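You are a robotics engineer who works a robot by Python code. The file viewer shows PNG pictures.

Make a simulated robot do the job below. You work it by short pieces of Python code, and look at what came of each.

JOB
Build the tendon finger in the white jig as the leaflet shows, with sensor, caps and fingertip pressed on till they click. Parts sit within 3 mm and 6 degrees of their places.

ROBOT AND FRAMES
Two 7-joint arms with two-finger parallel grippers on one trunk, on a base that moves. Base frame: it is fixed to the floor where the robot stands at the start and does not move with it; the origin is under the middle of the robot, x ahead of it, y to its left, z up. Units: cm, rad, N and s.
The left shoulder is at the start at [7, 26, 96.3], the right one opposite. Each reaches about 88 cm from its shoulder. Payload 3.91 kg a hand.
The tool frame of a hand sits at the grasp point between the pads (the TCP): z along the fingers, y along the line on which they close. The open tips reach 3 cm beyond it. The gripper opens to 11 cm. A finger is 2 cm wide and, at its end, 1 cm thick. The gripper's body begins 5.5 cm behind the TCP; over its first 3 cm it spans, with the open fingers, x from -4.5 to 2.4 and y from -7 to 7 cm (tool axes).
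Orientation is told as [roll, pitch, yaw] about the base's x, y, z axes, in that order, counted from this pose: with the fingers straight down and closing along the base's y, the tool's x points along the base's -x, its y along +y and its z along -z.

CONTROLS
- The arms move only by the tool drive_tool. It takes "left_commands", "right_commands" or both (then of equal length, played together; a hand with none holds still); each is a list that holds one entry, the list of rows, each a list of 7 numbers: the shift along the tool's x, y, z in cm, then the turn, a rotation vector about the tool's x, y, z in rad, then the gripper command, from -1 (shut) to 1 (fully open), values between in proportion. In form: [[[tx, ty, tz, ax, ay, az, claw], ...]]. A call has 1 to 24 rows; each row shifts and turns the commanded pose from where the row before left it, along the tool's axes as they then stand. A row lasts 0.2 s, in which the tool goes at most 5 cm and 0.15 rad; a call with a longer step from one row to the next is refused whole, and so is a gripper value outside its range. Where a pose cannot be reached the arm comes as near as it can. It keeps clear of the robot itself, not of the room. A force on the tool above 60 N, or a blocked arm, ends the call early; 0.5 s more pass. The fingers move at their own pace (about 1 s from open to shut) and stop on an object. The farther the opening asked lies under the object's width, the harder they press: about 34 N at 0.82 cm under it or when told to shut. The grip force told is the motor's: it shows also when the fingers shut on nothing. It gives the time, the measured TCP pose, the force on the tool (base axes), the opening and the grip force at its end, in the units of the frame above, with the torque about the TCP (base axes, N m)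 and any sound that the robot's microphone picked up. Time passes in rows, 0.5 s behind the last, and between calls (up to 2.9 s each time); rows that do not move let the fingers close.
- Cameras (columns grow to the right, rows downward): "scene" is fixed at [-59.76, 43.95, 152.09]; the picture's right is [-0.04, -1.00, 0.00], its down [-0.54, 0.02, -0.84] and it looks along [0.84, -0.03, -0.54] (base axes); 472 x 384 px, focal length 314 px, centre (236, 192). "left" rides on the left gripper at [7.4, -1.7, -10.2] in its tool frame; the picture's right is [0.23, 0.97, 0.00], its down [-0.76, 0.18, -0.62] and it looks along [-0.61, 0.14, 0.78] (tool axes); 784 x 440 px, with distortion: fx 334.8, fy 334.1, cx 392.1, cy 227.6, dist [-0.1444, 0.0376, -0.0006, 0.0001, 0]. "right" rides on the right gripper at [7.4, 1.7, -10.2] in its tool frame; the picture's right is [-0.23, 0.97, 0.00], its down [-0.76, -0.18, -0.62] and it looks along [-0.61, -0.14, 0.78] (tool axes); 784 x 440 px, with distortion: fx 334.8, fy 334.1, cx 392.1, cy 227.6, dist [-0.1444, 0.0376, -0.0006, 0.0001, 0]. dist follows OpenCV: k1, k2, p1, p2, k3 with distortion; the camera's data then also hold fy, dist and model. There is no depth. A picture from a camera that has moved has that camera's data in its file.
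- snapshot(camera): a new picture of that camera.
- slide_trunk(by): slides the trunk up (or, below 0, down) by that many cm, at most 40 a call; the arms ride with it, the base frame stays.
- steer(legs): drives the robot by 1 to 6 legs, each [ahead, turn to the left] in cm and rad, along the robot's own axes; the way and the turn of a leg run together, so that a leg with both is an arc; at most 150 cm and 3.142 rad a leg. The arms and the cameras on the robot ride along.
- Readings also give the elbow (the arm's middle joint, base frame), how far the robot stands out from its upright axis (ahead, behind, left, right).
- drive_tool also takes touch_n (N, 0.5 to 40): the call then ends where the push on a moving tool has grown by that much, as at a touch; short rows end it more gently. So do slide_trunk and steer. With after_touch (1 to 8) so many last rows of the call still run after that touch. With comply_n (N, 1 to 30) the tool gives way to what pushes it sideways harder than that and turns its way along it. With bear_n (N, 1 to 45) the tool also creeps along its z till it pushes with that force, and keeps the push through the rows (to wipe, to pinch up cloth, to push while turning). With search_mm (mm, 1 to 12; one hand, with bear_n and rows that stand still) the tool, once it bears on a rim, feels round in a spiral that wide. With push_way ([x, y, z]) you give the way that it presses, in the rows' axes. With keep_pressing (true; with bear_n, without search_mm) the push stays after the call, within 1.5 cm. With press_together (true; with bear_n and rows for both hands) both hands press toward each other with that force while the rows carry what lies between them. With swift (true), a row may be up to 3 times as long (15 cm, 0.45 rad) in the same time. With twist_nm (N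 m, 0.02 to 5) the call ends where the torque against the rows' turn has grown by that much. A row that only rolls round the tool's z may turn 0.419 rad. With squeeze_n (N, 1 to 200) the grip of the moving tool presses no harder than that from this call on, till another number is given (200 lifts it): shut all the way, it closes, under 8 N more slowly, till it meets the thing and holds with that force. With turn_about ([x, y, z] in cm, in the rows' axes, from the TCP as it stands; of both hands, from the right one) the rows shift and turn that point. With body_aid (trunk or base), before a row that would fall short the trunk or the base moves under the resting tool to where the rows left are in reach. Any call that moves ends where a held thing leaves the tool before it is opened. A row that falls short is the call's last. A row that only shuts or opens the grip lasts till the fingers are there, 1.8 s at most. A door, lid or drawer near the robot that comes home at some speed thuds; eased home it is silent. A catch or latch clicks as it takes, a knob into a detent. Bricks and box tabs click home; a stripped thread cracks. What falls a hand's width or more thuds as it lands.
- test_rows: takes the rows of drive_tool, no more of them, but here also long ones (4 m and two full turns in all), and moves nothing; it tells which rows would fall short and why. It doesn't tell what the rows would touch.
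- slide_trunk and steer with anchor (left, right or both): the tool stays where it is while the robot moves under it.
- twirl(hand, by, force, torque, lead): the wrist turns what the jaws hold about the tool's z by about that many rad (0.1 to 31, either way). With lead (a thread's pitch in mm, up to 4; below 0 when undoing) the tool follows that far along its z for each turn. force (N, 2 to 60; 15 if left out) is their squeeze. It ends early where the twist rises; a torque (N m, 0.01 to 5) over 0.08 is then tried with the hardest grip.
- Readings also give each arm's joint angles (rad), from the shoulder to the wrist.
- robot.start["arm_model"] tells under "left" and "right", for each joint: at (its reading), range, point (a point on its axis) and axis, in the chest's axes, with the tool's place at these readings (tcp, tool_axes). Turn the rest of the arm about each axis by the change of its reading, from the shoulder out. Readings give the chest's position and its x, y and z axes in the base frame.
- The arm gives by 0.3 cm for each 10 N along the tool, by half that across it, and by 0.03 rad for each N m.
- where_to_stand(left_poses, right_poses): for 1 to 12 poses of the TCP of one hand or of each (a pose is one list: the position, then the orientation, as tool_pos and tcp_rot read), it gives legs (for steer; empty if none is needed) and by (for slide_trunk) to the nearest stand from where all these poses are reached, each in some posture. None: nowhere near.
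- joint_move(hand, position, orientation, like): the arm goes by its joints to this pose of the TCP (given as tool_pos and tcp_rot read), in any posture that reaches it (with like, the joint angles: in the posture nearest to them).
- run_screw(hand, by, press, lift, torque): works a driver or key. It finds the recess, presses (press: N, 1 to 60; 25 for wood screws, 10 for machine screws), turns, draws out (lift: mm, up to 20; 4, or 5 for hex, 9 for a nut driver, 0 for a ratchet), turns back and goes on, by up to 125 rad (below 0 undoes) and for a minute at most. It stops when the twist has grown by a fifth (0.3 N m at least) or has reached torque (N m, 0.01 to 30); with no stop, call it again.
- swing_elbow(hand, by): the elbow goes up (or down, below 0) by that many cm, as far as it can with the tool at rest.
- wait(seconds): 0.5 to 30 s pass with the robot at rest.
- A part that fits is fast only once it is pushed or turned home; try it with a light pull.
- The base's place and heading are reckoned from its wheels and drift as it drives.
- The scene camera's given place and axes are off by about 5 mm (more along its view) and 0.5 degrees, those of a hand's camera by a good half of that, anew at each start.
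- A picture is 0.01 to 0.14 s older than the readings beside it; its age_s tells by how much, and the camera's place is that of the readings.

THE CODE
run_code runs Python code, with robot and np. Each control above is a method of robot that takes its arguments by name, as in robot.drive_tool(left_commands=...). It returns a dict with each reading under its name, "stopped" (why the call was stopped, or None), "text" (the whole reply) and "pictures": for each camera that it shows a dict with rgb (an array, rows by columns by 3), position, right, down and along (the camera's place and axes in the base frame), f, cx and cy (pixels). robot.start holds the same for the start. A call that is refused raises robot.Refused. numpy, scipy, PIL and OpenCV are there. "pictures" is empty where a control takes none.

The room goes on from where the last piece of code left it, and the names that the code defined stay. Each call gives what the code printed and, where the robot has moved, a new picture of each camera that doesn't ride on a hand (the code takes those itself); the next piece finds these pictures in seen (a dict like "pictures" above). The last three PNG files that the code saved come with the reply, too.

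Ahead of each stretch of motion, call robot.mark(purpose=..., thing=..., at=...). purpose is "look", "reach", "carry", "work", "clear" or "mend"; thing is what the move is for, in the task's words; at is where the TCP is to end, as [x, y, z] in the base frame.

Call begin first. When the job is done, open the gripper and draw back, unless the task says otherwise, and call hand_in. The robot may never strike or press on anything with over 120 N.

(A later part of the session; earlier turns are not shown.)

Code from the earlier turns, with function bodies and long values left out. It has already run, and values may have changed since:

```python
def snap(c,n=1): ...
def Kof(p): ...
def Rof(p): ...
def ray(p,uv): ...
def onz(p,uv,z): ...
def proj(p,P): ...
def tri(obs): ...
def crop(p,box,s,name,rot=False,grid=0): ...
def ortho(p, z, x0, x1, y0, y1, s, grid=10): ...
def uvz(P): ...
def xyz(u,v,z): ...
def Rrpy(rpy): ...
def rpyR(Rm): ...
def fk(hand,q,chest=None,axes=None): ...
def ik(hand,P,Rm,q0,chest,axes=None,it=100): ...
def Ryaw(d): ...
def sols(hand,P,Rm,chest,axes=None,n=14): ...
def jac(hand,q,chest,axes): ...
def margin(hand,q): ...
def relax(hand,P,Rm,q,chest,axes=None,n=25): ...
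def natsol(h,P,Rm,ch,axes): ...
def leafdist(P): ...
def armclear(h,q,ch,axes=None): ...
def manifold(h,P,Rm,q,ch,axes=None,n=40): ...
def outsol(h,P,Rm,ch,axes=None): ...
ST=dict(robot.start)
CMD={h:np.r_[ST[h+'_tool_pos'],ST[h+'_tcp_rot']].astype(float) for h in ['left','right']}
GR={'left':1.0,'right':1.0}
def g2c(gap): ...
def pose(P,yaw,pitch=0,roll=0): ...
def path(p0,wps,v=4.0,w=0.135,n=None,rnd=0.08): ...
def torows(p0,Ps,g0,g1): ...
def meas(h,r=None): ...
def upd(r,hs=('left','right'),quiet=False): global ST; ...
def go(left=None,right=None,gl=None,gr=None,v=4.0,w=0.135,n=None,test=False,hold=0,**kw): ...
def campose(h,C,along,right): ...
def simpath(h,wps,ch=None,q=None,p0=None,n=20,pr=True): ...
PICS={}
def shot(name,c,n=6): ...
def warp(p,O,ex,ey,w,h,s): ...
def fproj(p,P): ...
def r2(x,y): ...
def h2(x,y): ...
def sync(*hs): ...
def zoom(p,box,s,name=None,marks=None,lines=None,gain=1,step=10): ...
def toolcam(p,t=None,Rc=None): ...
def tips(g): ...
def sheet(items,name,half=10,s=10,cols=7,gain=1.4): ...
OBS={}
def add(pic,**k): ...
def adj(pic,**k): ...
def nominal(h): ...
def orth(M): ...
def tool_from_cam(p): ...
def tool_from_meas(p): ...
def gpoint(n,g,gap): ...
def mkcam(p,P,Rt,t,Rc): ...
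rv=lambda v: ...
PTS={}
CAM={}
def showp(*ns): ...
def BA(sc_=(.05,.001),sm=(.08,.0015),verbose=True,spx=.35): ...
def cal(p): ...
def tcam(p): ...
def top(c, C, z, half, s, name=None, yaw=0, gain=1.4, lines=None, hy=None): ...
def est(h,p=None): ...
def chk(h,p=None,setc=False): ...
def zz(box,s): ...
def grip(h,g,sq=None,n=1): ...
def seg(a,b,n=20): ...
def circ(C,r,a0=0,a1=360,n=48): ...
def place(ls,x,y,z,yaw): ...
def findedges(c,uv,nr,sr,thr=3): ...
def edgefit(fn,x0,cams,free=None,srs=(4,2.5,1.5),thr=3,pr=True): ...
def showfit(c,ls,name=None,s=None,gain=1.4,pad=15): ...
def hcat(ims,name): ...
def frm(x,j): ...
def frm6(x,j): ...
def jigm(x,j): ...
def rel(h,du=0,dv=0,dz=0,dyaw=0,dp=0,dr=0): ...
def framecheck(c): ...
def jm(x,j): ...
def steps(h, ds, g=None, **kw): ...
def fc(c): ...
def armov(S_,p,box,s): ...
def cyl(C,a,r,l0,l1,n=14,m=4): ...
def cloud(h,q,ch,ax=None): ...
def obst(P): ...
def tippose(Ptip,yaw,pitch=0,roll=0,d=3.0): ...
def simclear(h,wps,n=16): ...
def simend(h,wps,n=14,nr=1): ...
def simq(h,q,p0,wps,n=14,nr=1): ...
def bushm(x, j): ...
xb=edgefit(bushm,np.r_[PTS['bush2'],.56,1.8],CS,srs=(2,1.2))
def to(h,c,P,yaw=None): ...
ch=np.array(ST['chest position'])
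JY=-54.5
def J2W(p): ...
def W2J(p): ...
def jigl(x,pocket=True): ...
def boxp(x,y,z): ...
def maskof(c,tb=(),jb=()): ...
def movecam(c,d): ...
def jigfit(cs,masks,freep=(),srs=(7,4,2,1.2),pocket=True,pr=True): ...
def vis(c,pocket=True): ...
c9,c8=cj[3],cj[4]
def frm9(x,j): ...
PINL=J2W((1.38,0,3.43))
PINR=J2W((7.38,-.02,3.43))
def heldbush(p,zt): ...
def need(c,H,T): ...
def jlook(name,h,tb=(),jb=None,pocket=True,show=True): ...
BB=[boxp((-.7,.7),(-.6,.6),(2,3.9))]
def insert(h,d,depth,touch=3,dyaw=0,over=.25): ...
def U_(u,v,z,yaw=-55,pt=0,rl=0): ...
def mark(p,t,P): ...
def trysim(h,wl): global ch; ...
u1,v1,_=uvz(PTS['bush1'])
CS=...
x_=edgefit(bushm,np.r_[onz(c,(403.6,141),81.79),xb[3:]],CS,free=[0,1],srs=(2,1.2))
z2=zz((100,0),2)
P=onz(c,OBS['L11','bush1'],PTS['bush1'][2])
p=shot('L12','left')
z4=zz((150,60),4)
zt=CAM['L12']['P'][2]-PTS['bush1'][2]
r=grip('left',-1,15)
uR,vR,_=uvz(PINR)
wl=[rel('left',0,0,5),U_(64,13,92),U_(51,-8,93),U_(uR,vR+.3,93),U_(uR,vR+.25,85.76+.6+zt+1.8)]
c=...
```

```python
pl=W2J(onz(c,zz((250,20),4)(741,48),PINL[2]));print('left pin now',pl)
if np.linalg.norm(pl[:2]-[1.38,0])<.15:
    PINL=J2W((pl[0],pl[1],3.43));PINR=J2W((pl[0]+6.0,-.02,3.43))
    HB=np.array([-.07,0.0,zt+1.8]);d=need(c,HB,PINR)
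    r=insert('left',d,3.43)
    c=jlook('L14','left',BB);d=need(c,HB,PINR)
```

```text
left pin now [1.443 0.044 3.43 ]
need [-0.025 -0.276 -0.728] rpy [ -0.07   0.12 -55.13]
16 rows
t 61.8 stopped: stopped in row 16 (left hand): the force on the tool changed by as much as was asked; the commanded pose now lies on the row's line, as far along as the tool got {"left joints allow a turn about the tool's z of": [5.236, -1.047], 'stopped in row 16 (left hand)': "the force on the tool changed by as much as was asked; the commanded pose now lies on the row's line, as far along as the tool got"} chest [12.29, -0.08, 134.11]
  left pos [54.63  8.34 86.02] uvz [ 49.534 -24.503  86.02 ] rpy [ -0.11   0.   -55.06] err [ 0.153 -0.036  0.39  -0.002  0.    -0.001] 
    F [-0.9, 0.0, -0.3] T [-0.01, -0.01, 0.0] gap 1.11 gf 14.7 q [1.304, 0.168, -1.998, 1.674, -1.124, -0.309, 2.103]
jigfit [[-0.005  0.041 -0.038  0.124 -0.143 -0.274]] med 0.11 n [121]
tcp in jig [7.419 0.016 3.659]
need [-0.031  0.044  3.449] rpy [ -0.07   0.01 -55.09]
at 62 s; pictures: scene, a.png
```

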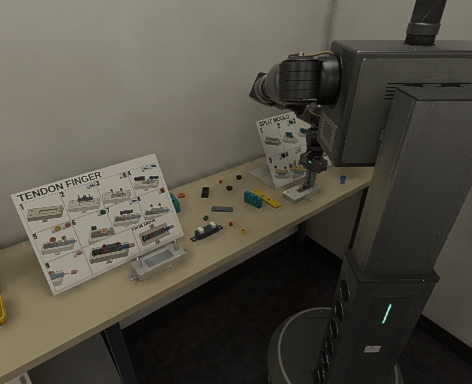

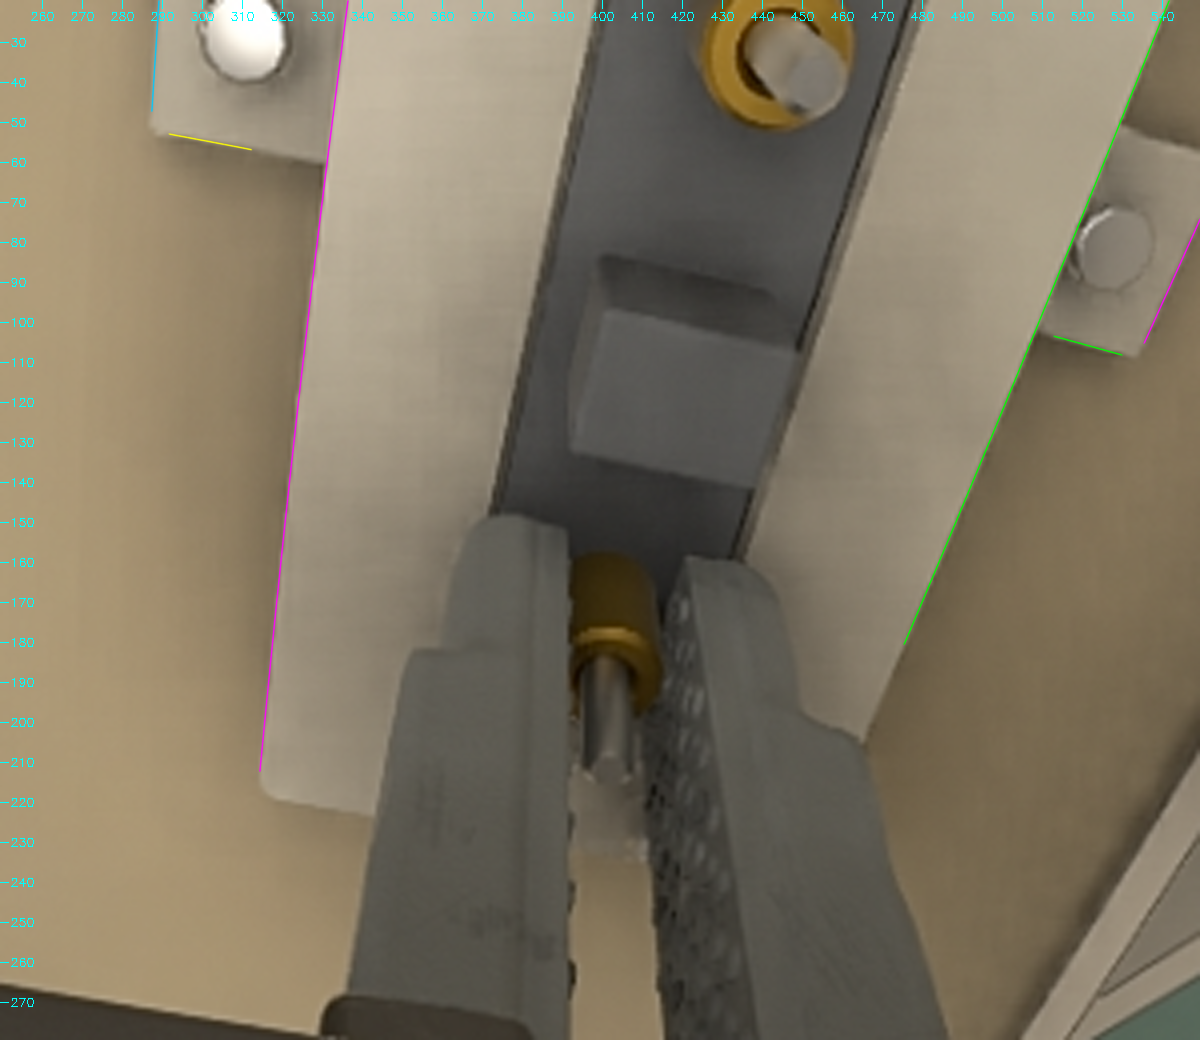

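```python
c10=CAM['R10']
def blue(x,j):
    R_,L1_,L2_,w=x[4:8]
    return place([circ((0,0,0),R_,100,260,30),seg((L1_+.1,-w,0),(L2_-.1,-w,0)),seg((L1_+.1,w,0),(L2_-.1,w,0)),seg((L2_,-.8,0),(L2_,-.35,0),8),seg((L2_,.5,0),(L2_,.8,0),8),seg((.35,-R_+.04,0),(L1_-.1,-w-.02,0)),seg((.35,R_-.04,0),(L1_-.1,w+.02,0))],*x[:4])
z9=zz((340,85),9)
Pn=onz(c10,[z9(407,336),z9(361,638),z9(594,585),z9(440,944),z9(660,898)],80.95);print(Pn,np.linalg.norm(Pn[1:3].mean(0)-Pn[0]),np.linalg.norm(Pn[3:].mean(0)-Pn[0]),np.linalg.norm(Pn[3]-Pn[4]))
dd=Pn[3:].mean(0)-Pn[0]
xbl=edgefit(blue,np.r_[Pn[0],np.degrees(np.arctan2(dd[1],dd[0])),1.27,2.25,5.1,.85],[c10],free=[0,1,3,4,5,6,7],srs=(2,1.2))
a_=showfit(c10,blue(xbl,0),s=7)
hcat([a_,top(CAM['L0'],PTS['bh'],80.93,7,60,yaw=0,hy=3),top(CAM['R2'],PTS['bh'],80.93,7,60,yaw=0,hy=3)],'a.png')
print('pegs',W2J(tri([(c8,zz((240,0),4)(587,72)),(CAM['R2'],h2(957.5,52))])[0]),W2J(onz(c8,[zz((240,0),4)(587,72),zz((240,0),4)(873,145)],82.95)),W2J(onz(c9,[zz((220,0),4)(656,757),zz((220,0),4)(792,729)],82.95)))
```

```text
[[64.509 -9.882 80.95 ]
 [62.773 -8.273 80.95 ]
 [62.167 -9.935 80.95 ]
 [60.228 -7.251 80.95 ]
 [59.609 -8.921 80.95 ]] 2.1818885243167236 4.928426299991814 1.7807252290100075
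fit [ 64.518  -9.873  80.95  158.393   1.282   2.176   4.965   0.876] med 0.09 n 126
pegs [-3.751 -1.858  0.093] [[-3.772 -1.841  0.62 ]
 [-3.764  1.875  0.62 ]] [[10.361 -1.225  0.62 ]
 [10.378  1.285  0.62 ]]
at 62 s; pictures: a.png
```

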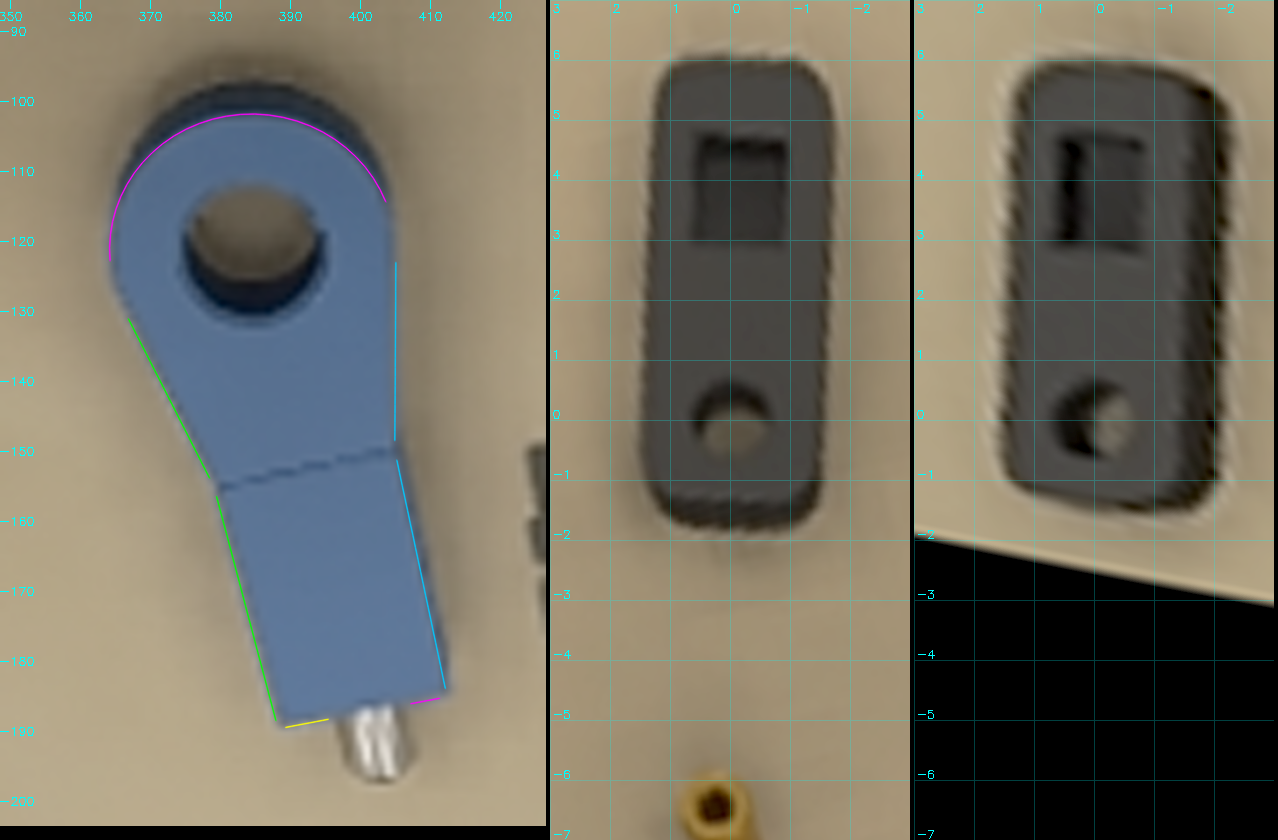

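```python
def dirv(d): return np.array([np.cos(np.radians(d)),np.sin(np.radians(d)),0])
mark('clear','second brass bush',rel('left',0,0,5.5))
grip('left',g2c(2.6))
GB=PTS['bh']+1.0*dirv(-2.2);GBl=xbl[:3]+4.6*dirv(xbl[3])
wl=[rel('left',0,0,6),U_(51,-8,93,-75),pose((GB[0],GB[1]-2,91.5),-172),pose((GB[0],GB[1],87.5),-182.2)]
wr=[to('right',c10,[GBl[0],GBl[1],87.5],xbl[3]),to('right',c10,[GBl[0],GBl[1],85],xbl[3])]
if trysim('left',wl):
    mark('reach','black link and blue link',[GB[0],GB[1],83.25])
    go(left=wl,right=wr,gl=g2c(4.4),gr=g2c(3.0))
    p=shot('L15','left');chk('left',p);c=cal(p)
    zoom(c,(250,0,550,280),4,'a.png',gain=1.6)
    p=shot('R11','right');chk('right',p);cr=cal(p)
    x_=edgefit(blue,xbl,[cr],free=[0,1,2,3],srs=(4,2,1.2));showfit(cr,blue(x_,0),'b.png',pad=40,s=5)
```

```text
t 62.5 stopped: None {'left_mean force': [-0.03, -0.45, -0.07], 'right_mean force': [0.13, -0.36, -0.21], "left joints allow a turn about the tool's z of": [5.236, -1.047]} chest [12.3, -0.08, 134.11]
  left pos [54.41  8.34 85.96] uvz [ 49.354 -24.377  85.96 ] rpy [ -0.11   0.   -55.06] err [-0.13  -0.02  -0.067 -0.002  0.    -0.001] 
    F [-0.1, -1.1, 0.1] T [0.05, -0.02, 0.04] gap 2.6 gf 0.0 q [1.302, 0.168, -1.998, 1.676, -1.124, -0.311, 2.103]
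[ 1.25  1.2  -1.89  1.61 -0.95 -0.14 -1.23] (0.0, array([14.3,  7. , 23.3,  8.5]), 0.2)
21 rows; every row is in reach
t 67.3 stopped: None {"left joints allow a turn about the tool's z of": [1.92, -4.189], "right joints allow a turn about the tool's z of": [2.967, -3.316]} chest [12.23, -0.02, 133.89]
  left pos [52.12 53.25 87.47] uvz [73.237 13.725 87.47 ] rpy [   0.06   -0.11 -182.04] err [-0.131  0.059 -0.03   0.001 -0.002  0.003] 
    F [0.3, 0.0, 0.3] T [-0.02, 0.0, -0.01] gap 4.42 gf 0.1 q [1.417, 1.171, -2.152, 1.621, -0.852, -0.089, -1.171]
  right pos [60.16 -8.18 85.07] uvz [ 44.588 -41.207  85.07 ] rpy [   0.17    0.06 -201.69] err [ 0.089 -0.146  0.052  0.003  0.001  0.004] 
    F [0.2, -0.5, 0.5] T [0.03, 0.0, -0.05] gap 2.99 gf 0.0 q [1.26, 0.147, -1.899, 1.414, -1.157, -0.246, 0.073]
est left [51.993 53.231 87.457] [73.122 13.783 87.457] [   0.16   -0.13 -182.1 ] minus cmd [-0.259  0.04  -0.043] [ 0.16 -0.13  0.1 ]
est right [60.219 -8.193 85.07 ] [ 44.629 -41.251  85.07 ] [   0.09    0.02 -201.68] minus cmd [ 0.148 -0.159  0.052] [0.09 0.02 0.22]
fit [ 64.515  -9.881  80.975 158.694   1.282   2.176   4.965   0.876] med 0.19 n 124
at 67 s; pictures: scene, a.png, b.png
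```

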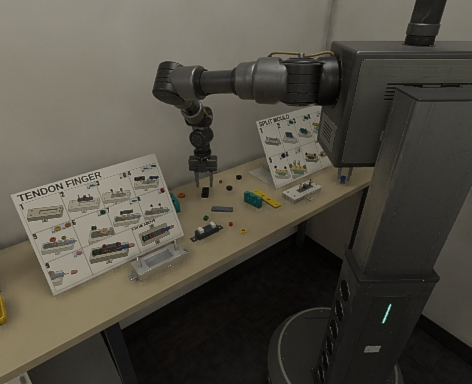

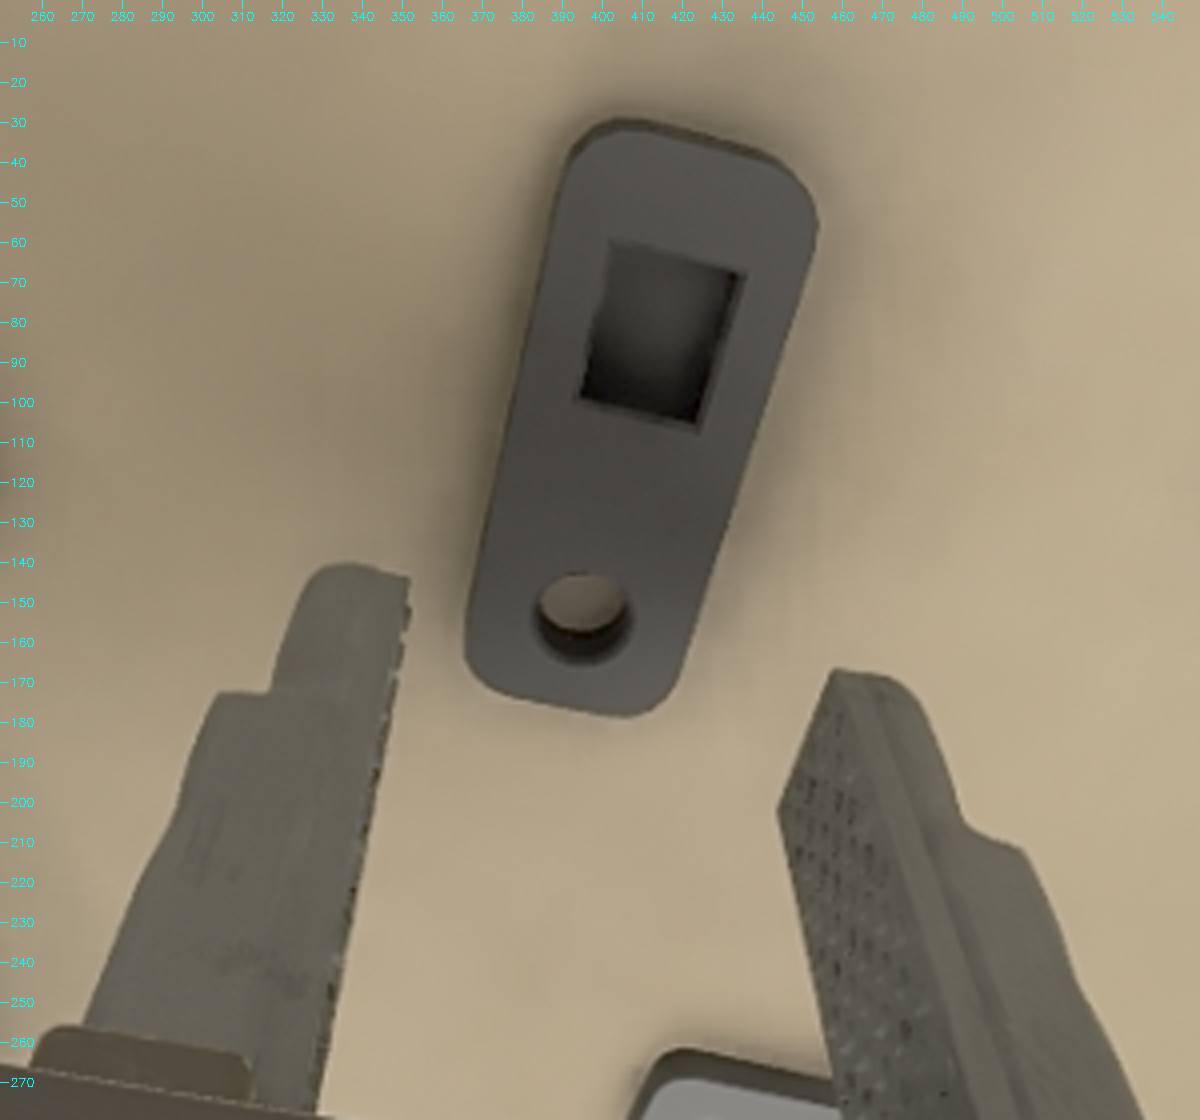

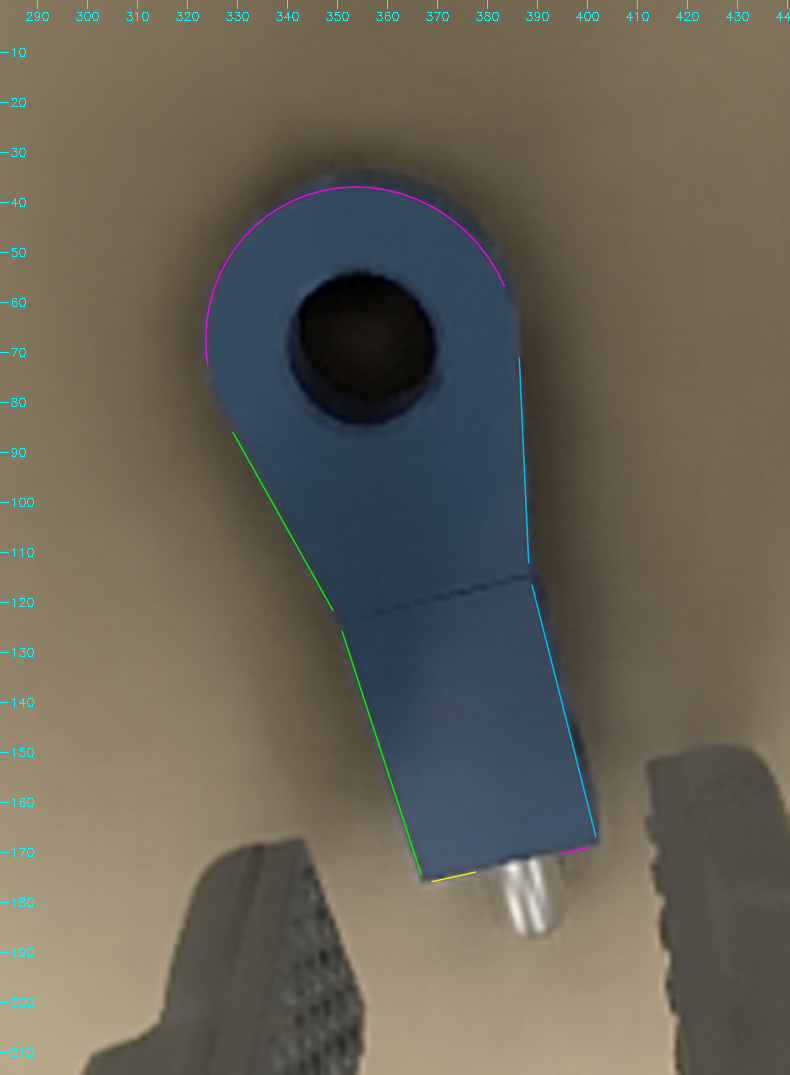

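```python
def black(x,j,held=False):
    W,Le,Ln,p0,p1,pw=x[4:10]
    a=2.4 if held else -.5
    ls=[seg((a,W,0),(5.2,W,0),30),seg((a,-W,0),(5.2,-W,0),30),seg((-Le,-.6,0),(-Le,.6,0),14),seg((Ln,-.6,-.9),(Ln,.6,-.9),14),seg((p0,-.6,0),(p0,.6,0),12),seg((p0+.15,-pw,0),(p1-.15,-pw,0),12)]
    return place(ls,*x[:4])
z4=zz((250,0),4)
Pn=onz(c,[z4(582,617),z4(609,237),z4(748,274),z4(703,436),z4(573,401)],80.92);print(Pn-Pn[0])
xbk=edgefit(black,np.r_[Pn[0],-2.2,1.5,1.3,6.0,2.9,4.8,.8],[c],free=[1,3,4,5,6,7,9],srs=(3,2,1.2))
showfit(c,black(xbk,0)+[circ(xbk[:3],.68)],'c.png',gain=1.7)
GB=xbk[:3]+1.0*dirv(xbk[3]);GBl=x_[:3]+4.6*dirv(x_[3])
mark('reach','black link and blue link',[GB[0],GB[1],83.25])
go(left=[to('left',c,[GB[0],GB[1],83.27],xbk[3]-180)],right=[to('right',cr,[GBl[0],GBl[1],83.27],x_[3])],v=1.5)
p=shot('L16','left');chk('left',p);c=cal(p);x1=edgefit(black,xbk,[c],free=[0,1,2,3],srs=(4,2,1.2));print(c['Rt'].T@(x1[:3]-c['P']))
p=shot('R12','right');chk('right',p);cr=cal(p);x2=edgefit(blue,xbl,[cr],free=[0,1,2,3],srs=(4,2,1.2));print(cr['Rt'].T@(x2[:3]-cr['P']))
hcat([showfit(c,black(x1,0),gain=1.7,pad=40,s=4),showfit(cr,blue(x2,0),pad=40,s=4)],'a.png')
```

```text
[[ 0.     0.     0.   ]
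 [ 4.796  0.645  0.   ]
 [ 4.711 -1.014  0.   ]
 [ 2.717 -0.975  0.   ]
 [ 2.837  0.678  0.   ]]
fit [51.183 53.283 80.92  -2.178  1.521  1.423  5.995  2.87   4.8    0.838] med 0.08 n 111
t 68.6 stopped: None {"left joints allow a turn about the tool's z of": [1.92, -4.363], "right joints allow a turn about the tool's z of": [3.142, -3.316]} chest [12.24, -0.15, 133.9]
  left pos [52.42 53.28 83.15] uvz [73.5   13.578 83.15 ] rpy [   0.06   -0.11 -181.92] err [-0.021  0.075 -0.163  0.001 -0.002  0.006] 
    F [0.3, 0.1, -1.4] T [-0.01, -0.04, -0.02] gap 4.42 gf 0.1 q [1.302, 1.105, -2.152, 1.511, -0.745, -0.072, -1.194]
  right pos [60.29 -8.21 83.15] uvz [ 44.678 -41.306  83.15 ] rpy [   0.17   -0.11 -201.06] err [ 0.209 -0.159 -0.068  0.003 -0.002  0.008] 
    F [0.5, -0.5, -1.0] T [-0.01, 0.02, 0.03] gap 2.99 gf 0.0 q [1.23, 0.136, -1.915, 1.363, -1.122, -0.251, 0.026]
est left [52.256 53.346 83.18 ] [73.404 13.726 83.18 ] [   0.09   -0.12 -181.96] minus cmd [-0.185  0.142 -0.133] [ 0.09 -0.12  0.32]
fit [51.21  53.324 80.834 -2.205  1.521  1.423  5.995  2.87   4.8    0.838] med 0.17 n 109
[-1.039  0.055  2.348]
est right [60.371 -8.124 83.171] [ 44.794 -41.282  83.171] [   0.15   -0.09 -201.15] minus cmd [ 0.29  -0.073 -0.047] [ 0.15 -0.09  0.38]
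fit [ 64.596  -9.814  80.888 158.712   1.282   2.176   4.965   0.876] med 0.20 n 126
[4.554 0.047 2.276]
at 69 s; pictures: scene, c.png, a.png
```

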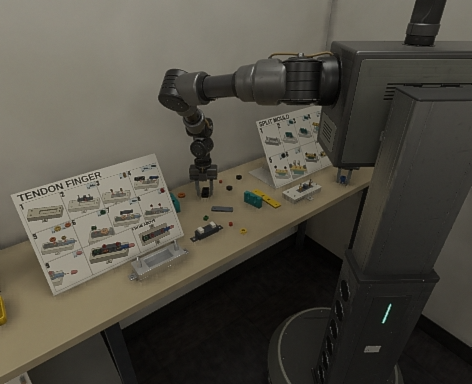

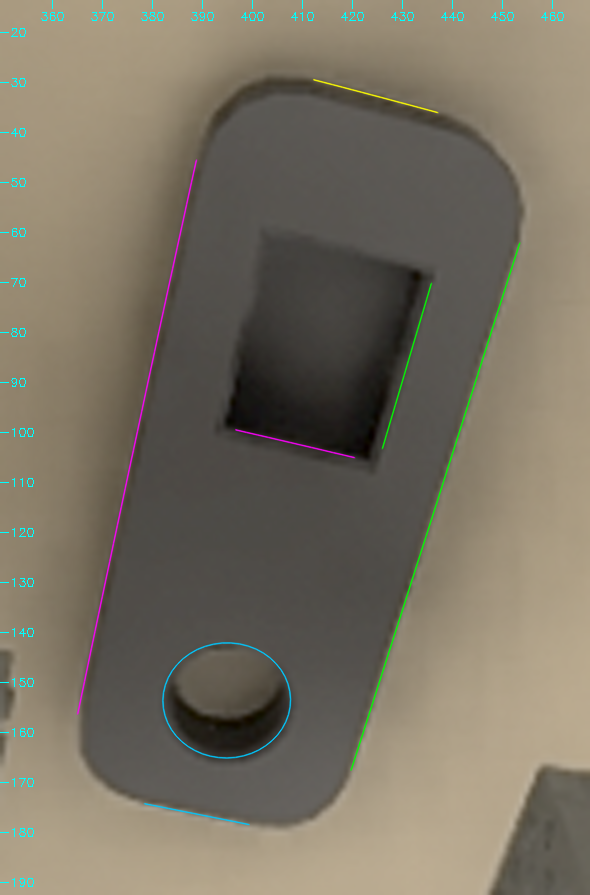

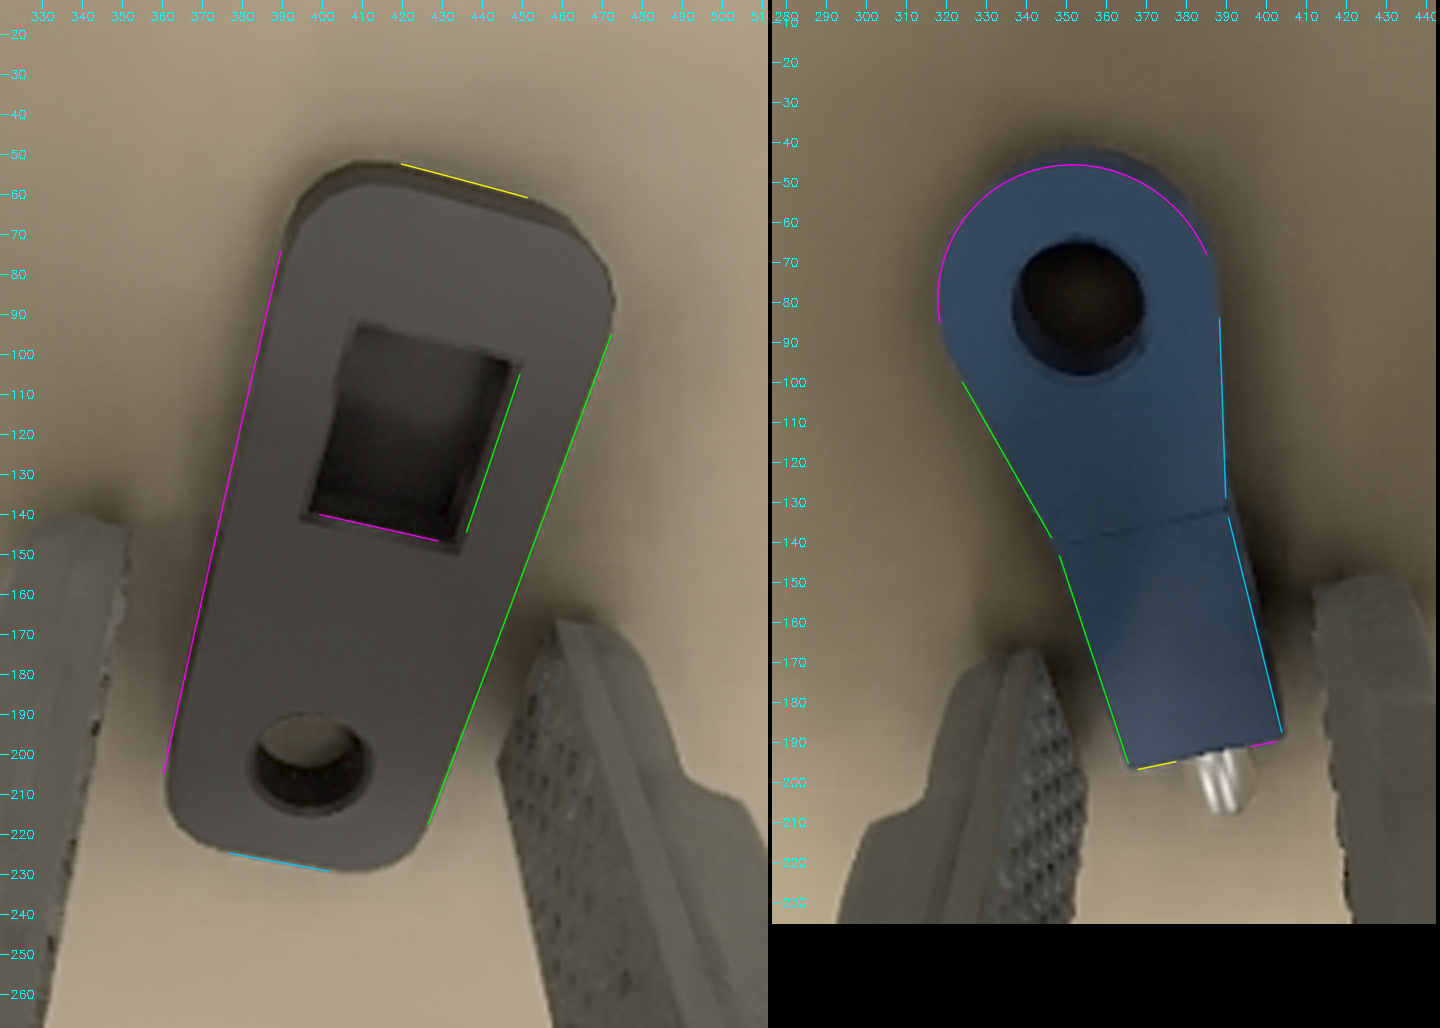

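```python
r=robot.drive_tool(left_commands=[[[0,0,0,0,0,0,-1]]],right_commands=[[[0,0,0,0,0,0,-1]]],squeeze_n=30);GR.update(left=-1,right=-1);upd(r)
def intool(fn,x,c0,c,free=(0,1,2,3),srs=(3,2,1.2),pr=True):
    # model x was fitted in camera c0 while in/at the hand; refit it in picture c with the hand kept at c0's pose
    cc=dict(c0);cc['rgb']=c['rgb'];y=edgefit(fn,x,[cc],free=list(free),srs=srs,pr=pr)
    H=c0['Rt'].T@(y[:3]-c0['P']);dy=y[3]-np.degrees(rpyR(c0['Rt'])[2]);print('in tool',H,'yaw off',(dy+90)%180-90)
    return y,H,(dy+90)%180-90,cc
cB=c;cBl=cr;blackh=lambda x,j:black(x,j,True)
uL,vL,_=uvz(PINL);uR,vR,_=uvz(PINR)
wl=[rel('left',0,0,5),U_(69,9,92,-165),U_(51.5,-8,93,-70),U_(uL,vL+1.04,92.5,JY),U_(uL,vL+1.04,89.55,JY)]
if 2.8<r['left_finger_gap']<3.2 and trysim('left',wl):
    mark('carry','black link onto the left bush',xyz(uL,vL+1.04,85.6))
    go(left=wl)
    KB=[boxp((-2.6,5.1),(-1.6,1.6),(2.3,3.3))]
    c=jlook('L17','left',KB)
    y,H,dy,cc=intool(blackh,x1,cB,c);showfit(cc,blackh(y,0)+[circ(y[:3],.68)],'b.png',gain=1.6,pad=30)
    HK=H+[0,0,.9];d=need(c,HK,PINL)
```

```text
t 69.5 stopped: None {'left_mean force': [0.18, -0.44, 0.21], 'right_mean force': [-0.21, -0.24, 0.22], "left joints allow a turn about the tool's z of": [1.92, -4.363], "right joints allow a turn about the tool's z of": [3.142, -3.316]} chest [12.22, -0.17, 133.9]
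  left pos [52.36 53.37 83.16] uvz [73.503 13.686 83.16 ] rpy [   0.23    0.   -182.44] err [-0.081  0.165 -0.153  0.004  0.    -0.003] 
    F [0.3, -0.1, 0.9] T [0.0, -0.05, -0.02] gap 2.99 gf 31.1 q [1.302, 1.105, -2.152, 1.513, -0.742, -0.073, -1.201]
  right pos [60.25 -8.05 83.28] uvz [ 44.737 -41.152  83.28 ] rpy [   0.17   -0.11 -201.06] err [ 0.169  0.001  0.062  0.003 -0.002  0.008] 
    F [0.0, 0.0, -0.2] T [0.01, 0.0, 0.01] gap 1.68 gf 29.6 q [1.229, 0.134, -1.915, 1.363, -1.124, -0.251, 0.028]
[ 1.44  0.29 -2.12  1.99 -1.07 -0.35  2.27] (0.0, array([13.8,  8. , 22.9,  8.4]), 0.2)
21 rows; every row is in reach
t 74.2 stopped: None {"left joints allow a turn about the tool's z of": [5.411, -0.698]} chest [12.21, -0.17, 133.97]
  left pos [50.41 14.14 89.5 ] uvz [ 49.404 -17.331  89.5  ] rpy [ -0.23  -0.06 -54.72] err [-0.081  0.006 -0.05  -0.004 -0.001 -0.004] 
    F [-0.1, -0.3, -0.3] T [-0.02, 0.03, -0.03] gap 2.99 gf 30.4 q [1.365, 0.33, -2.012, 1.99, -1.171, -0.377, 2.241]
jigfit [[-0.023  0.068  0.034  0.062 -0.067  0.817]] med 0.09 n [127]
tcp in jig [ 0.281 -0.013  7.234]
fit [51.196 53.413 80.897 -2.123  1.521  1.423  5.995  2.87   4.8    0.838] med 0.12 n 112
in tool [-1.057 -0.034  2.285] yaw off -0.16597166623199655
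need [ 0.113 -0.1   -0.62 ] rpy [ -0.3   -0.08 -54.72]
at 74 s; pictures: scene, a.png, b.png
```

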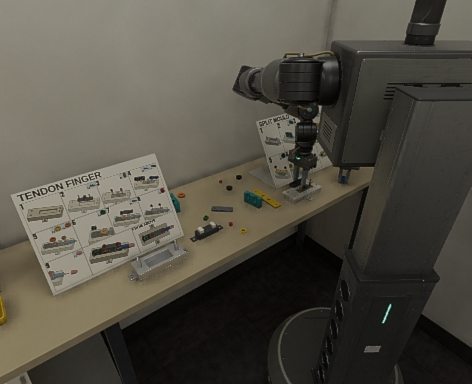

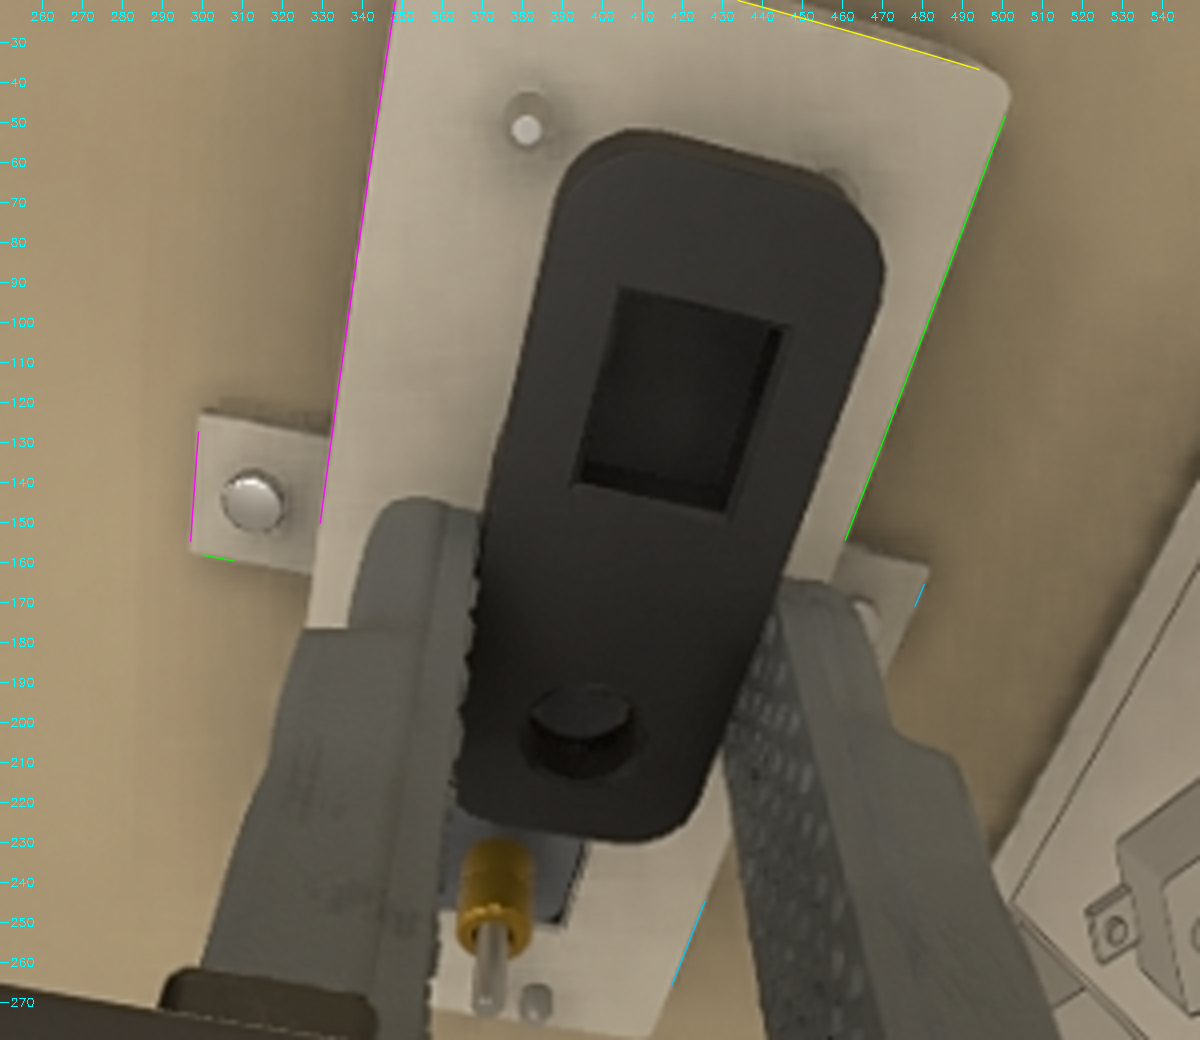

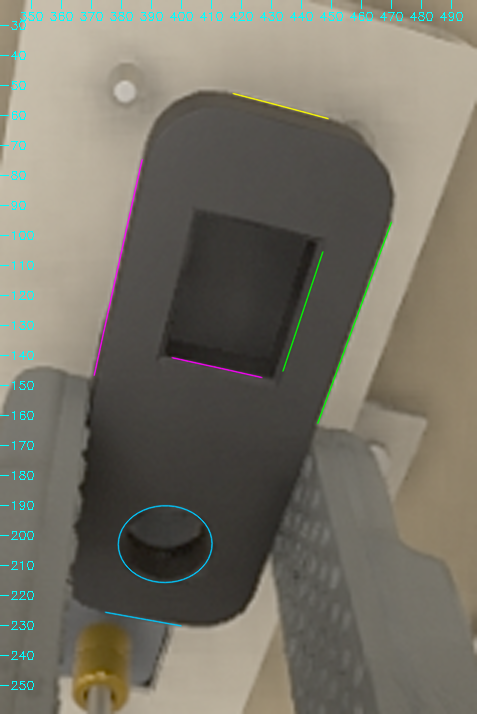

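```python
def insert2(h,d,drop,depth,touch=3,dyaw=0,over=.25):
    # d: offset to pin top; drop: free way from pin top down to the mouth of the fit
    gap=-d[2];free=gap+drop
    ds=[(d[0],d[1],-gap*.4,dyaw)];rem=free-gap*.4-.2;k=int(np.ceil(rem/.45));ds+=[(0,0,-rem/k)]*k+[(0,0,-.2),(0,0,-.15),(0,0,-.15)];rem=depth-.3
    k=int(np.ceil(max(rem-.3,0)/.4))
    if k: ds+=[(0,0,-(rem-.3)/k)]*k;rem=.3
    k=int(np.ceil((rem+over)/.14));ds+=[(0,0,-(rem+over)/k)]*k
    print(len(ds),'rows');return steps(h,ds,touch_n=touch)
r=insert2('left',d-[.02,0,0],1.63,1.8,dyaw=.3)
c=jlook('L18','left',KB);y,H,dy,cc=intool(blackh,y,cB,c);d=need(c,H+[0,0,.9],PINL)
```

```text
16 rows
t 76.3 stopped: stopped in row 8 (left hand): the force on the tool changed by as much as was asked; the commanded pose now lies on the row's line, as far along as the tool got {"left joints allow a turn about the tool's z of": [5.236, -0.873], 'stopped in row 8 (left hand)': "the force on the tool changed by as much as was asked; the commanded pose now lies on the row's line, as far along as the tool got"} chest [12.2, -0.14, 133.97]
  left pos [50.53 14.17 87.42] uvz [ 49.519 -17.375  87.42 ] rpy [ -0.11   0.23 -54.32] err [-0.095  0.065  2.17  -0.002  0.004 -0.002] 
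    F [-0.2, 1.1, 0.5] T [0.0, 0.02, 0.01] gap 2.99 gf 30.1 q [1.319, 0.319, -2.023, 1.925, -1.148, -0.4, 2.199]
jigfit [[ 0.089  0.085  0.034  0.194 -0.148  0.872]] med 0.11 n [112]
tcp in jig [0.426 0.133 5.073]
fit [51.196 53.406 80.895 -2.055  1.521  1.423  5.995  2.87   4.8    0.838] med 0.11 n 111
in tool [-1.057 -0.027  2.287] yaw off -0.09810119028992403
need [-0.062  0.022  1.548] rpy [ -0.09   0.3  -54.25]
at 76 s; pictures: scene, a.png
```

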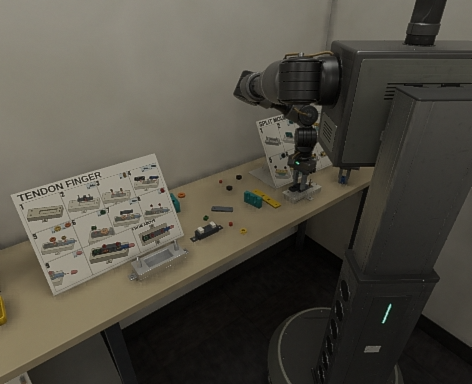

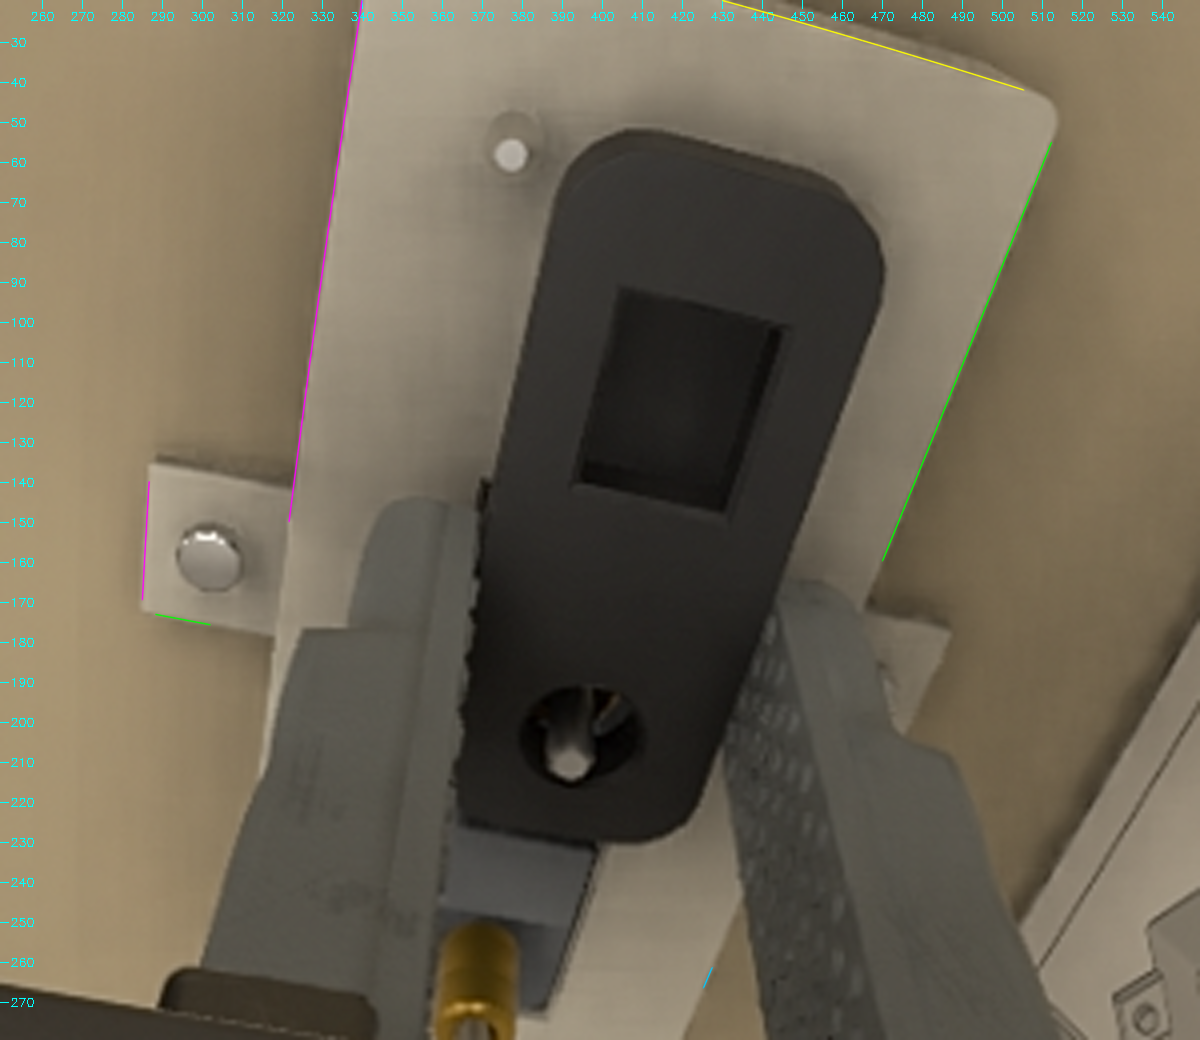

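```python
pp=zz((250,20),4)(569,765)
pl=onz(c,pp,PINL[2]);print(W2J(pl),'hole',W2J(c['P']+c['Rt']@H))
Hc=c['P']+c['Rt']@H
zoom(c,(350,175,430,285),11,'a.png',lines=[fproj(c,l) for l in [circ(Hc,.68),circ(Hc-[0,0,.85],.6),circ(np.r_[pl[:2],84.13],.55),circ(np.r_[PINR[:2],84.13],.55)]],marks=[pp],gain=2.2)
zoom(c,(350,175,430,285),11,'b.png',gain=2.2);
```

```text
[ 1.444 -0.028  3.43 ] hole [1.471 0.108 2.782]
at 76 s; pictures: a.png, b.png
```

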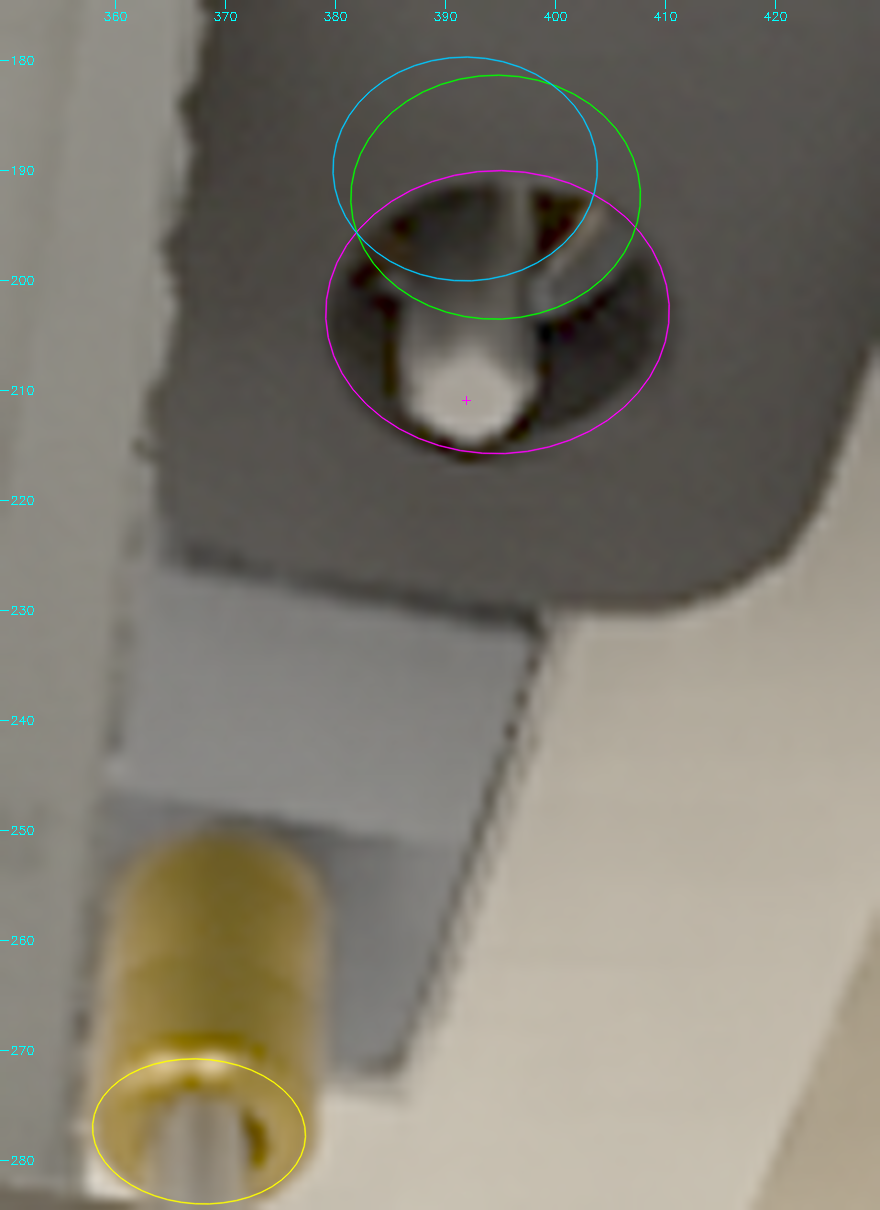

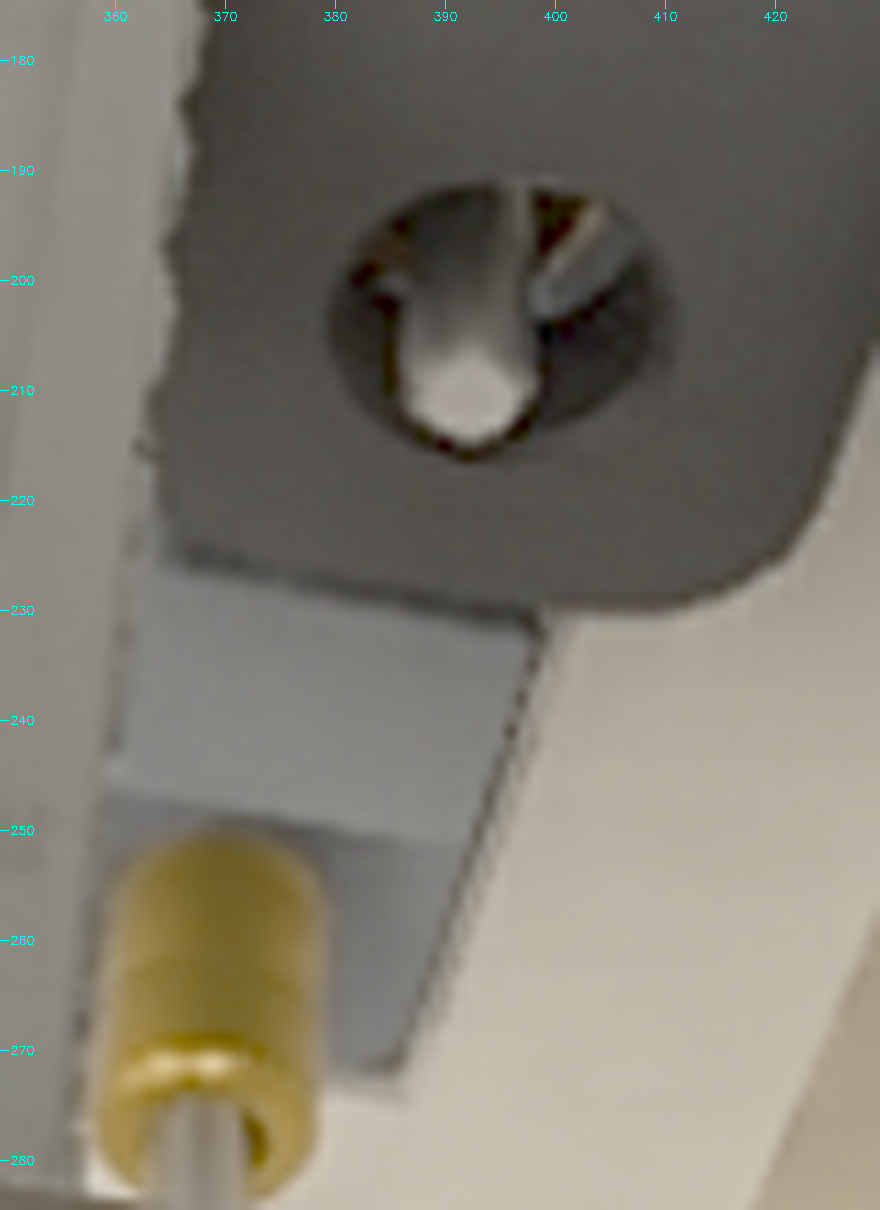

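```python
r=steps('left',[(-.12,.03,0),(0,0,-.12),(0,0,-.15),(0,0,-.2),(0,0,-.35),(0,0,-.35),(0,0,-.35),(0,0,-.15),(0,0,-.15),(0,0,-.15),(0,0,-.15)],touch_n=4)
c=jlook('L19','left',KB);y,H,dy,cc=intool(blackh,y,cB,c);d=need(c,H+[0,0,.9],PINL)
```

```text
t 79.1 stopped: stopped in row 11 (left hand): the force on the tool changed by as much as was asked; the commanded pose now lies on the row's line, as far along as the tool got {"left joints allow a turn about the tool's z of": [5.236, -0.873], 'stopped in row 11 (left hand)': "the force on the tool changed by as much as was asked; the commanded pose now lies on the row's line, as far along as the tool got"} chest [12.2, -0.15, 133.96]
  left pos [50.4  14.11 85.6 ] uvz [ 49.378 -17.35   85.6  ] rpy [ -0.11   0.23 -54.43] err [ 0.035  0.077  0.35  -0.002  0.004 -0.004] 
    F [0.3, 1.0, 1.7] T [0.01, -0.04, -0.01] gap 2.99 gf 30.1 q [1.281, 0.316, -2.03, 1.881, -1.122, -0.422, 2.155]
jigfit [[ 0.07   0.026  0.031  0.107 -0.112  0.472]] med 0.11 n [102]
tcp in jig [ 0.342 -0.001  3.258]
fit [51.198 53.407 80.899 -2.08   1.521  1.423  5.995  2.87   4.8    0.838] med 0.13 n 107
in tool [-1.055 -0.029  2.283] yaw off -0.12290563223794493
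need [ 0.075 -0.06   3.36 ] rpy [ -0.08   0.25 -54.3 ]
at 79 s; pictures: scene, a.png
```

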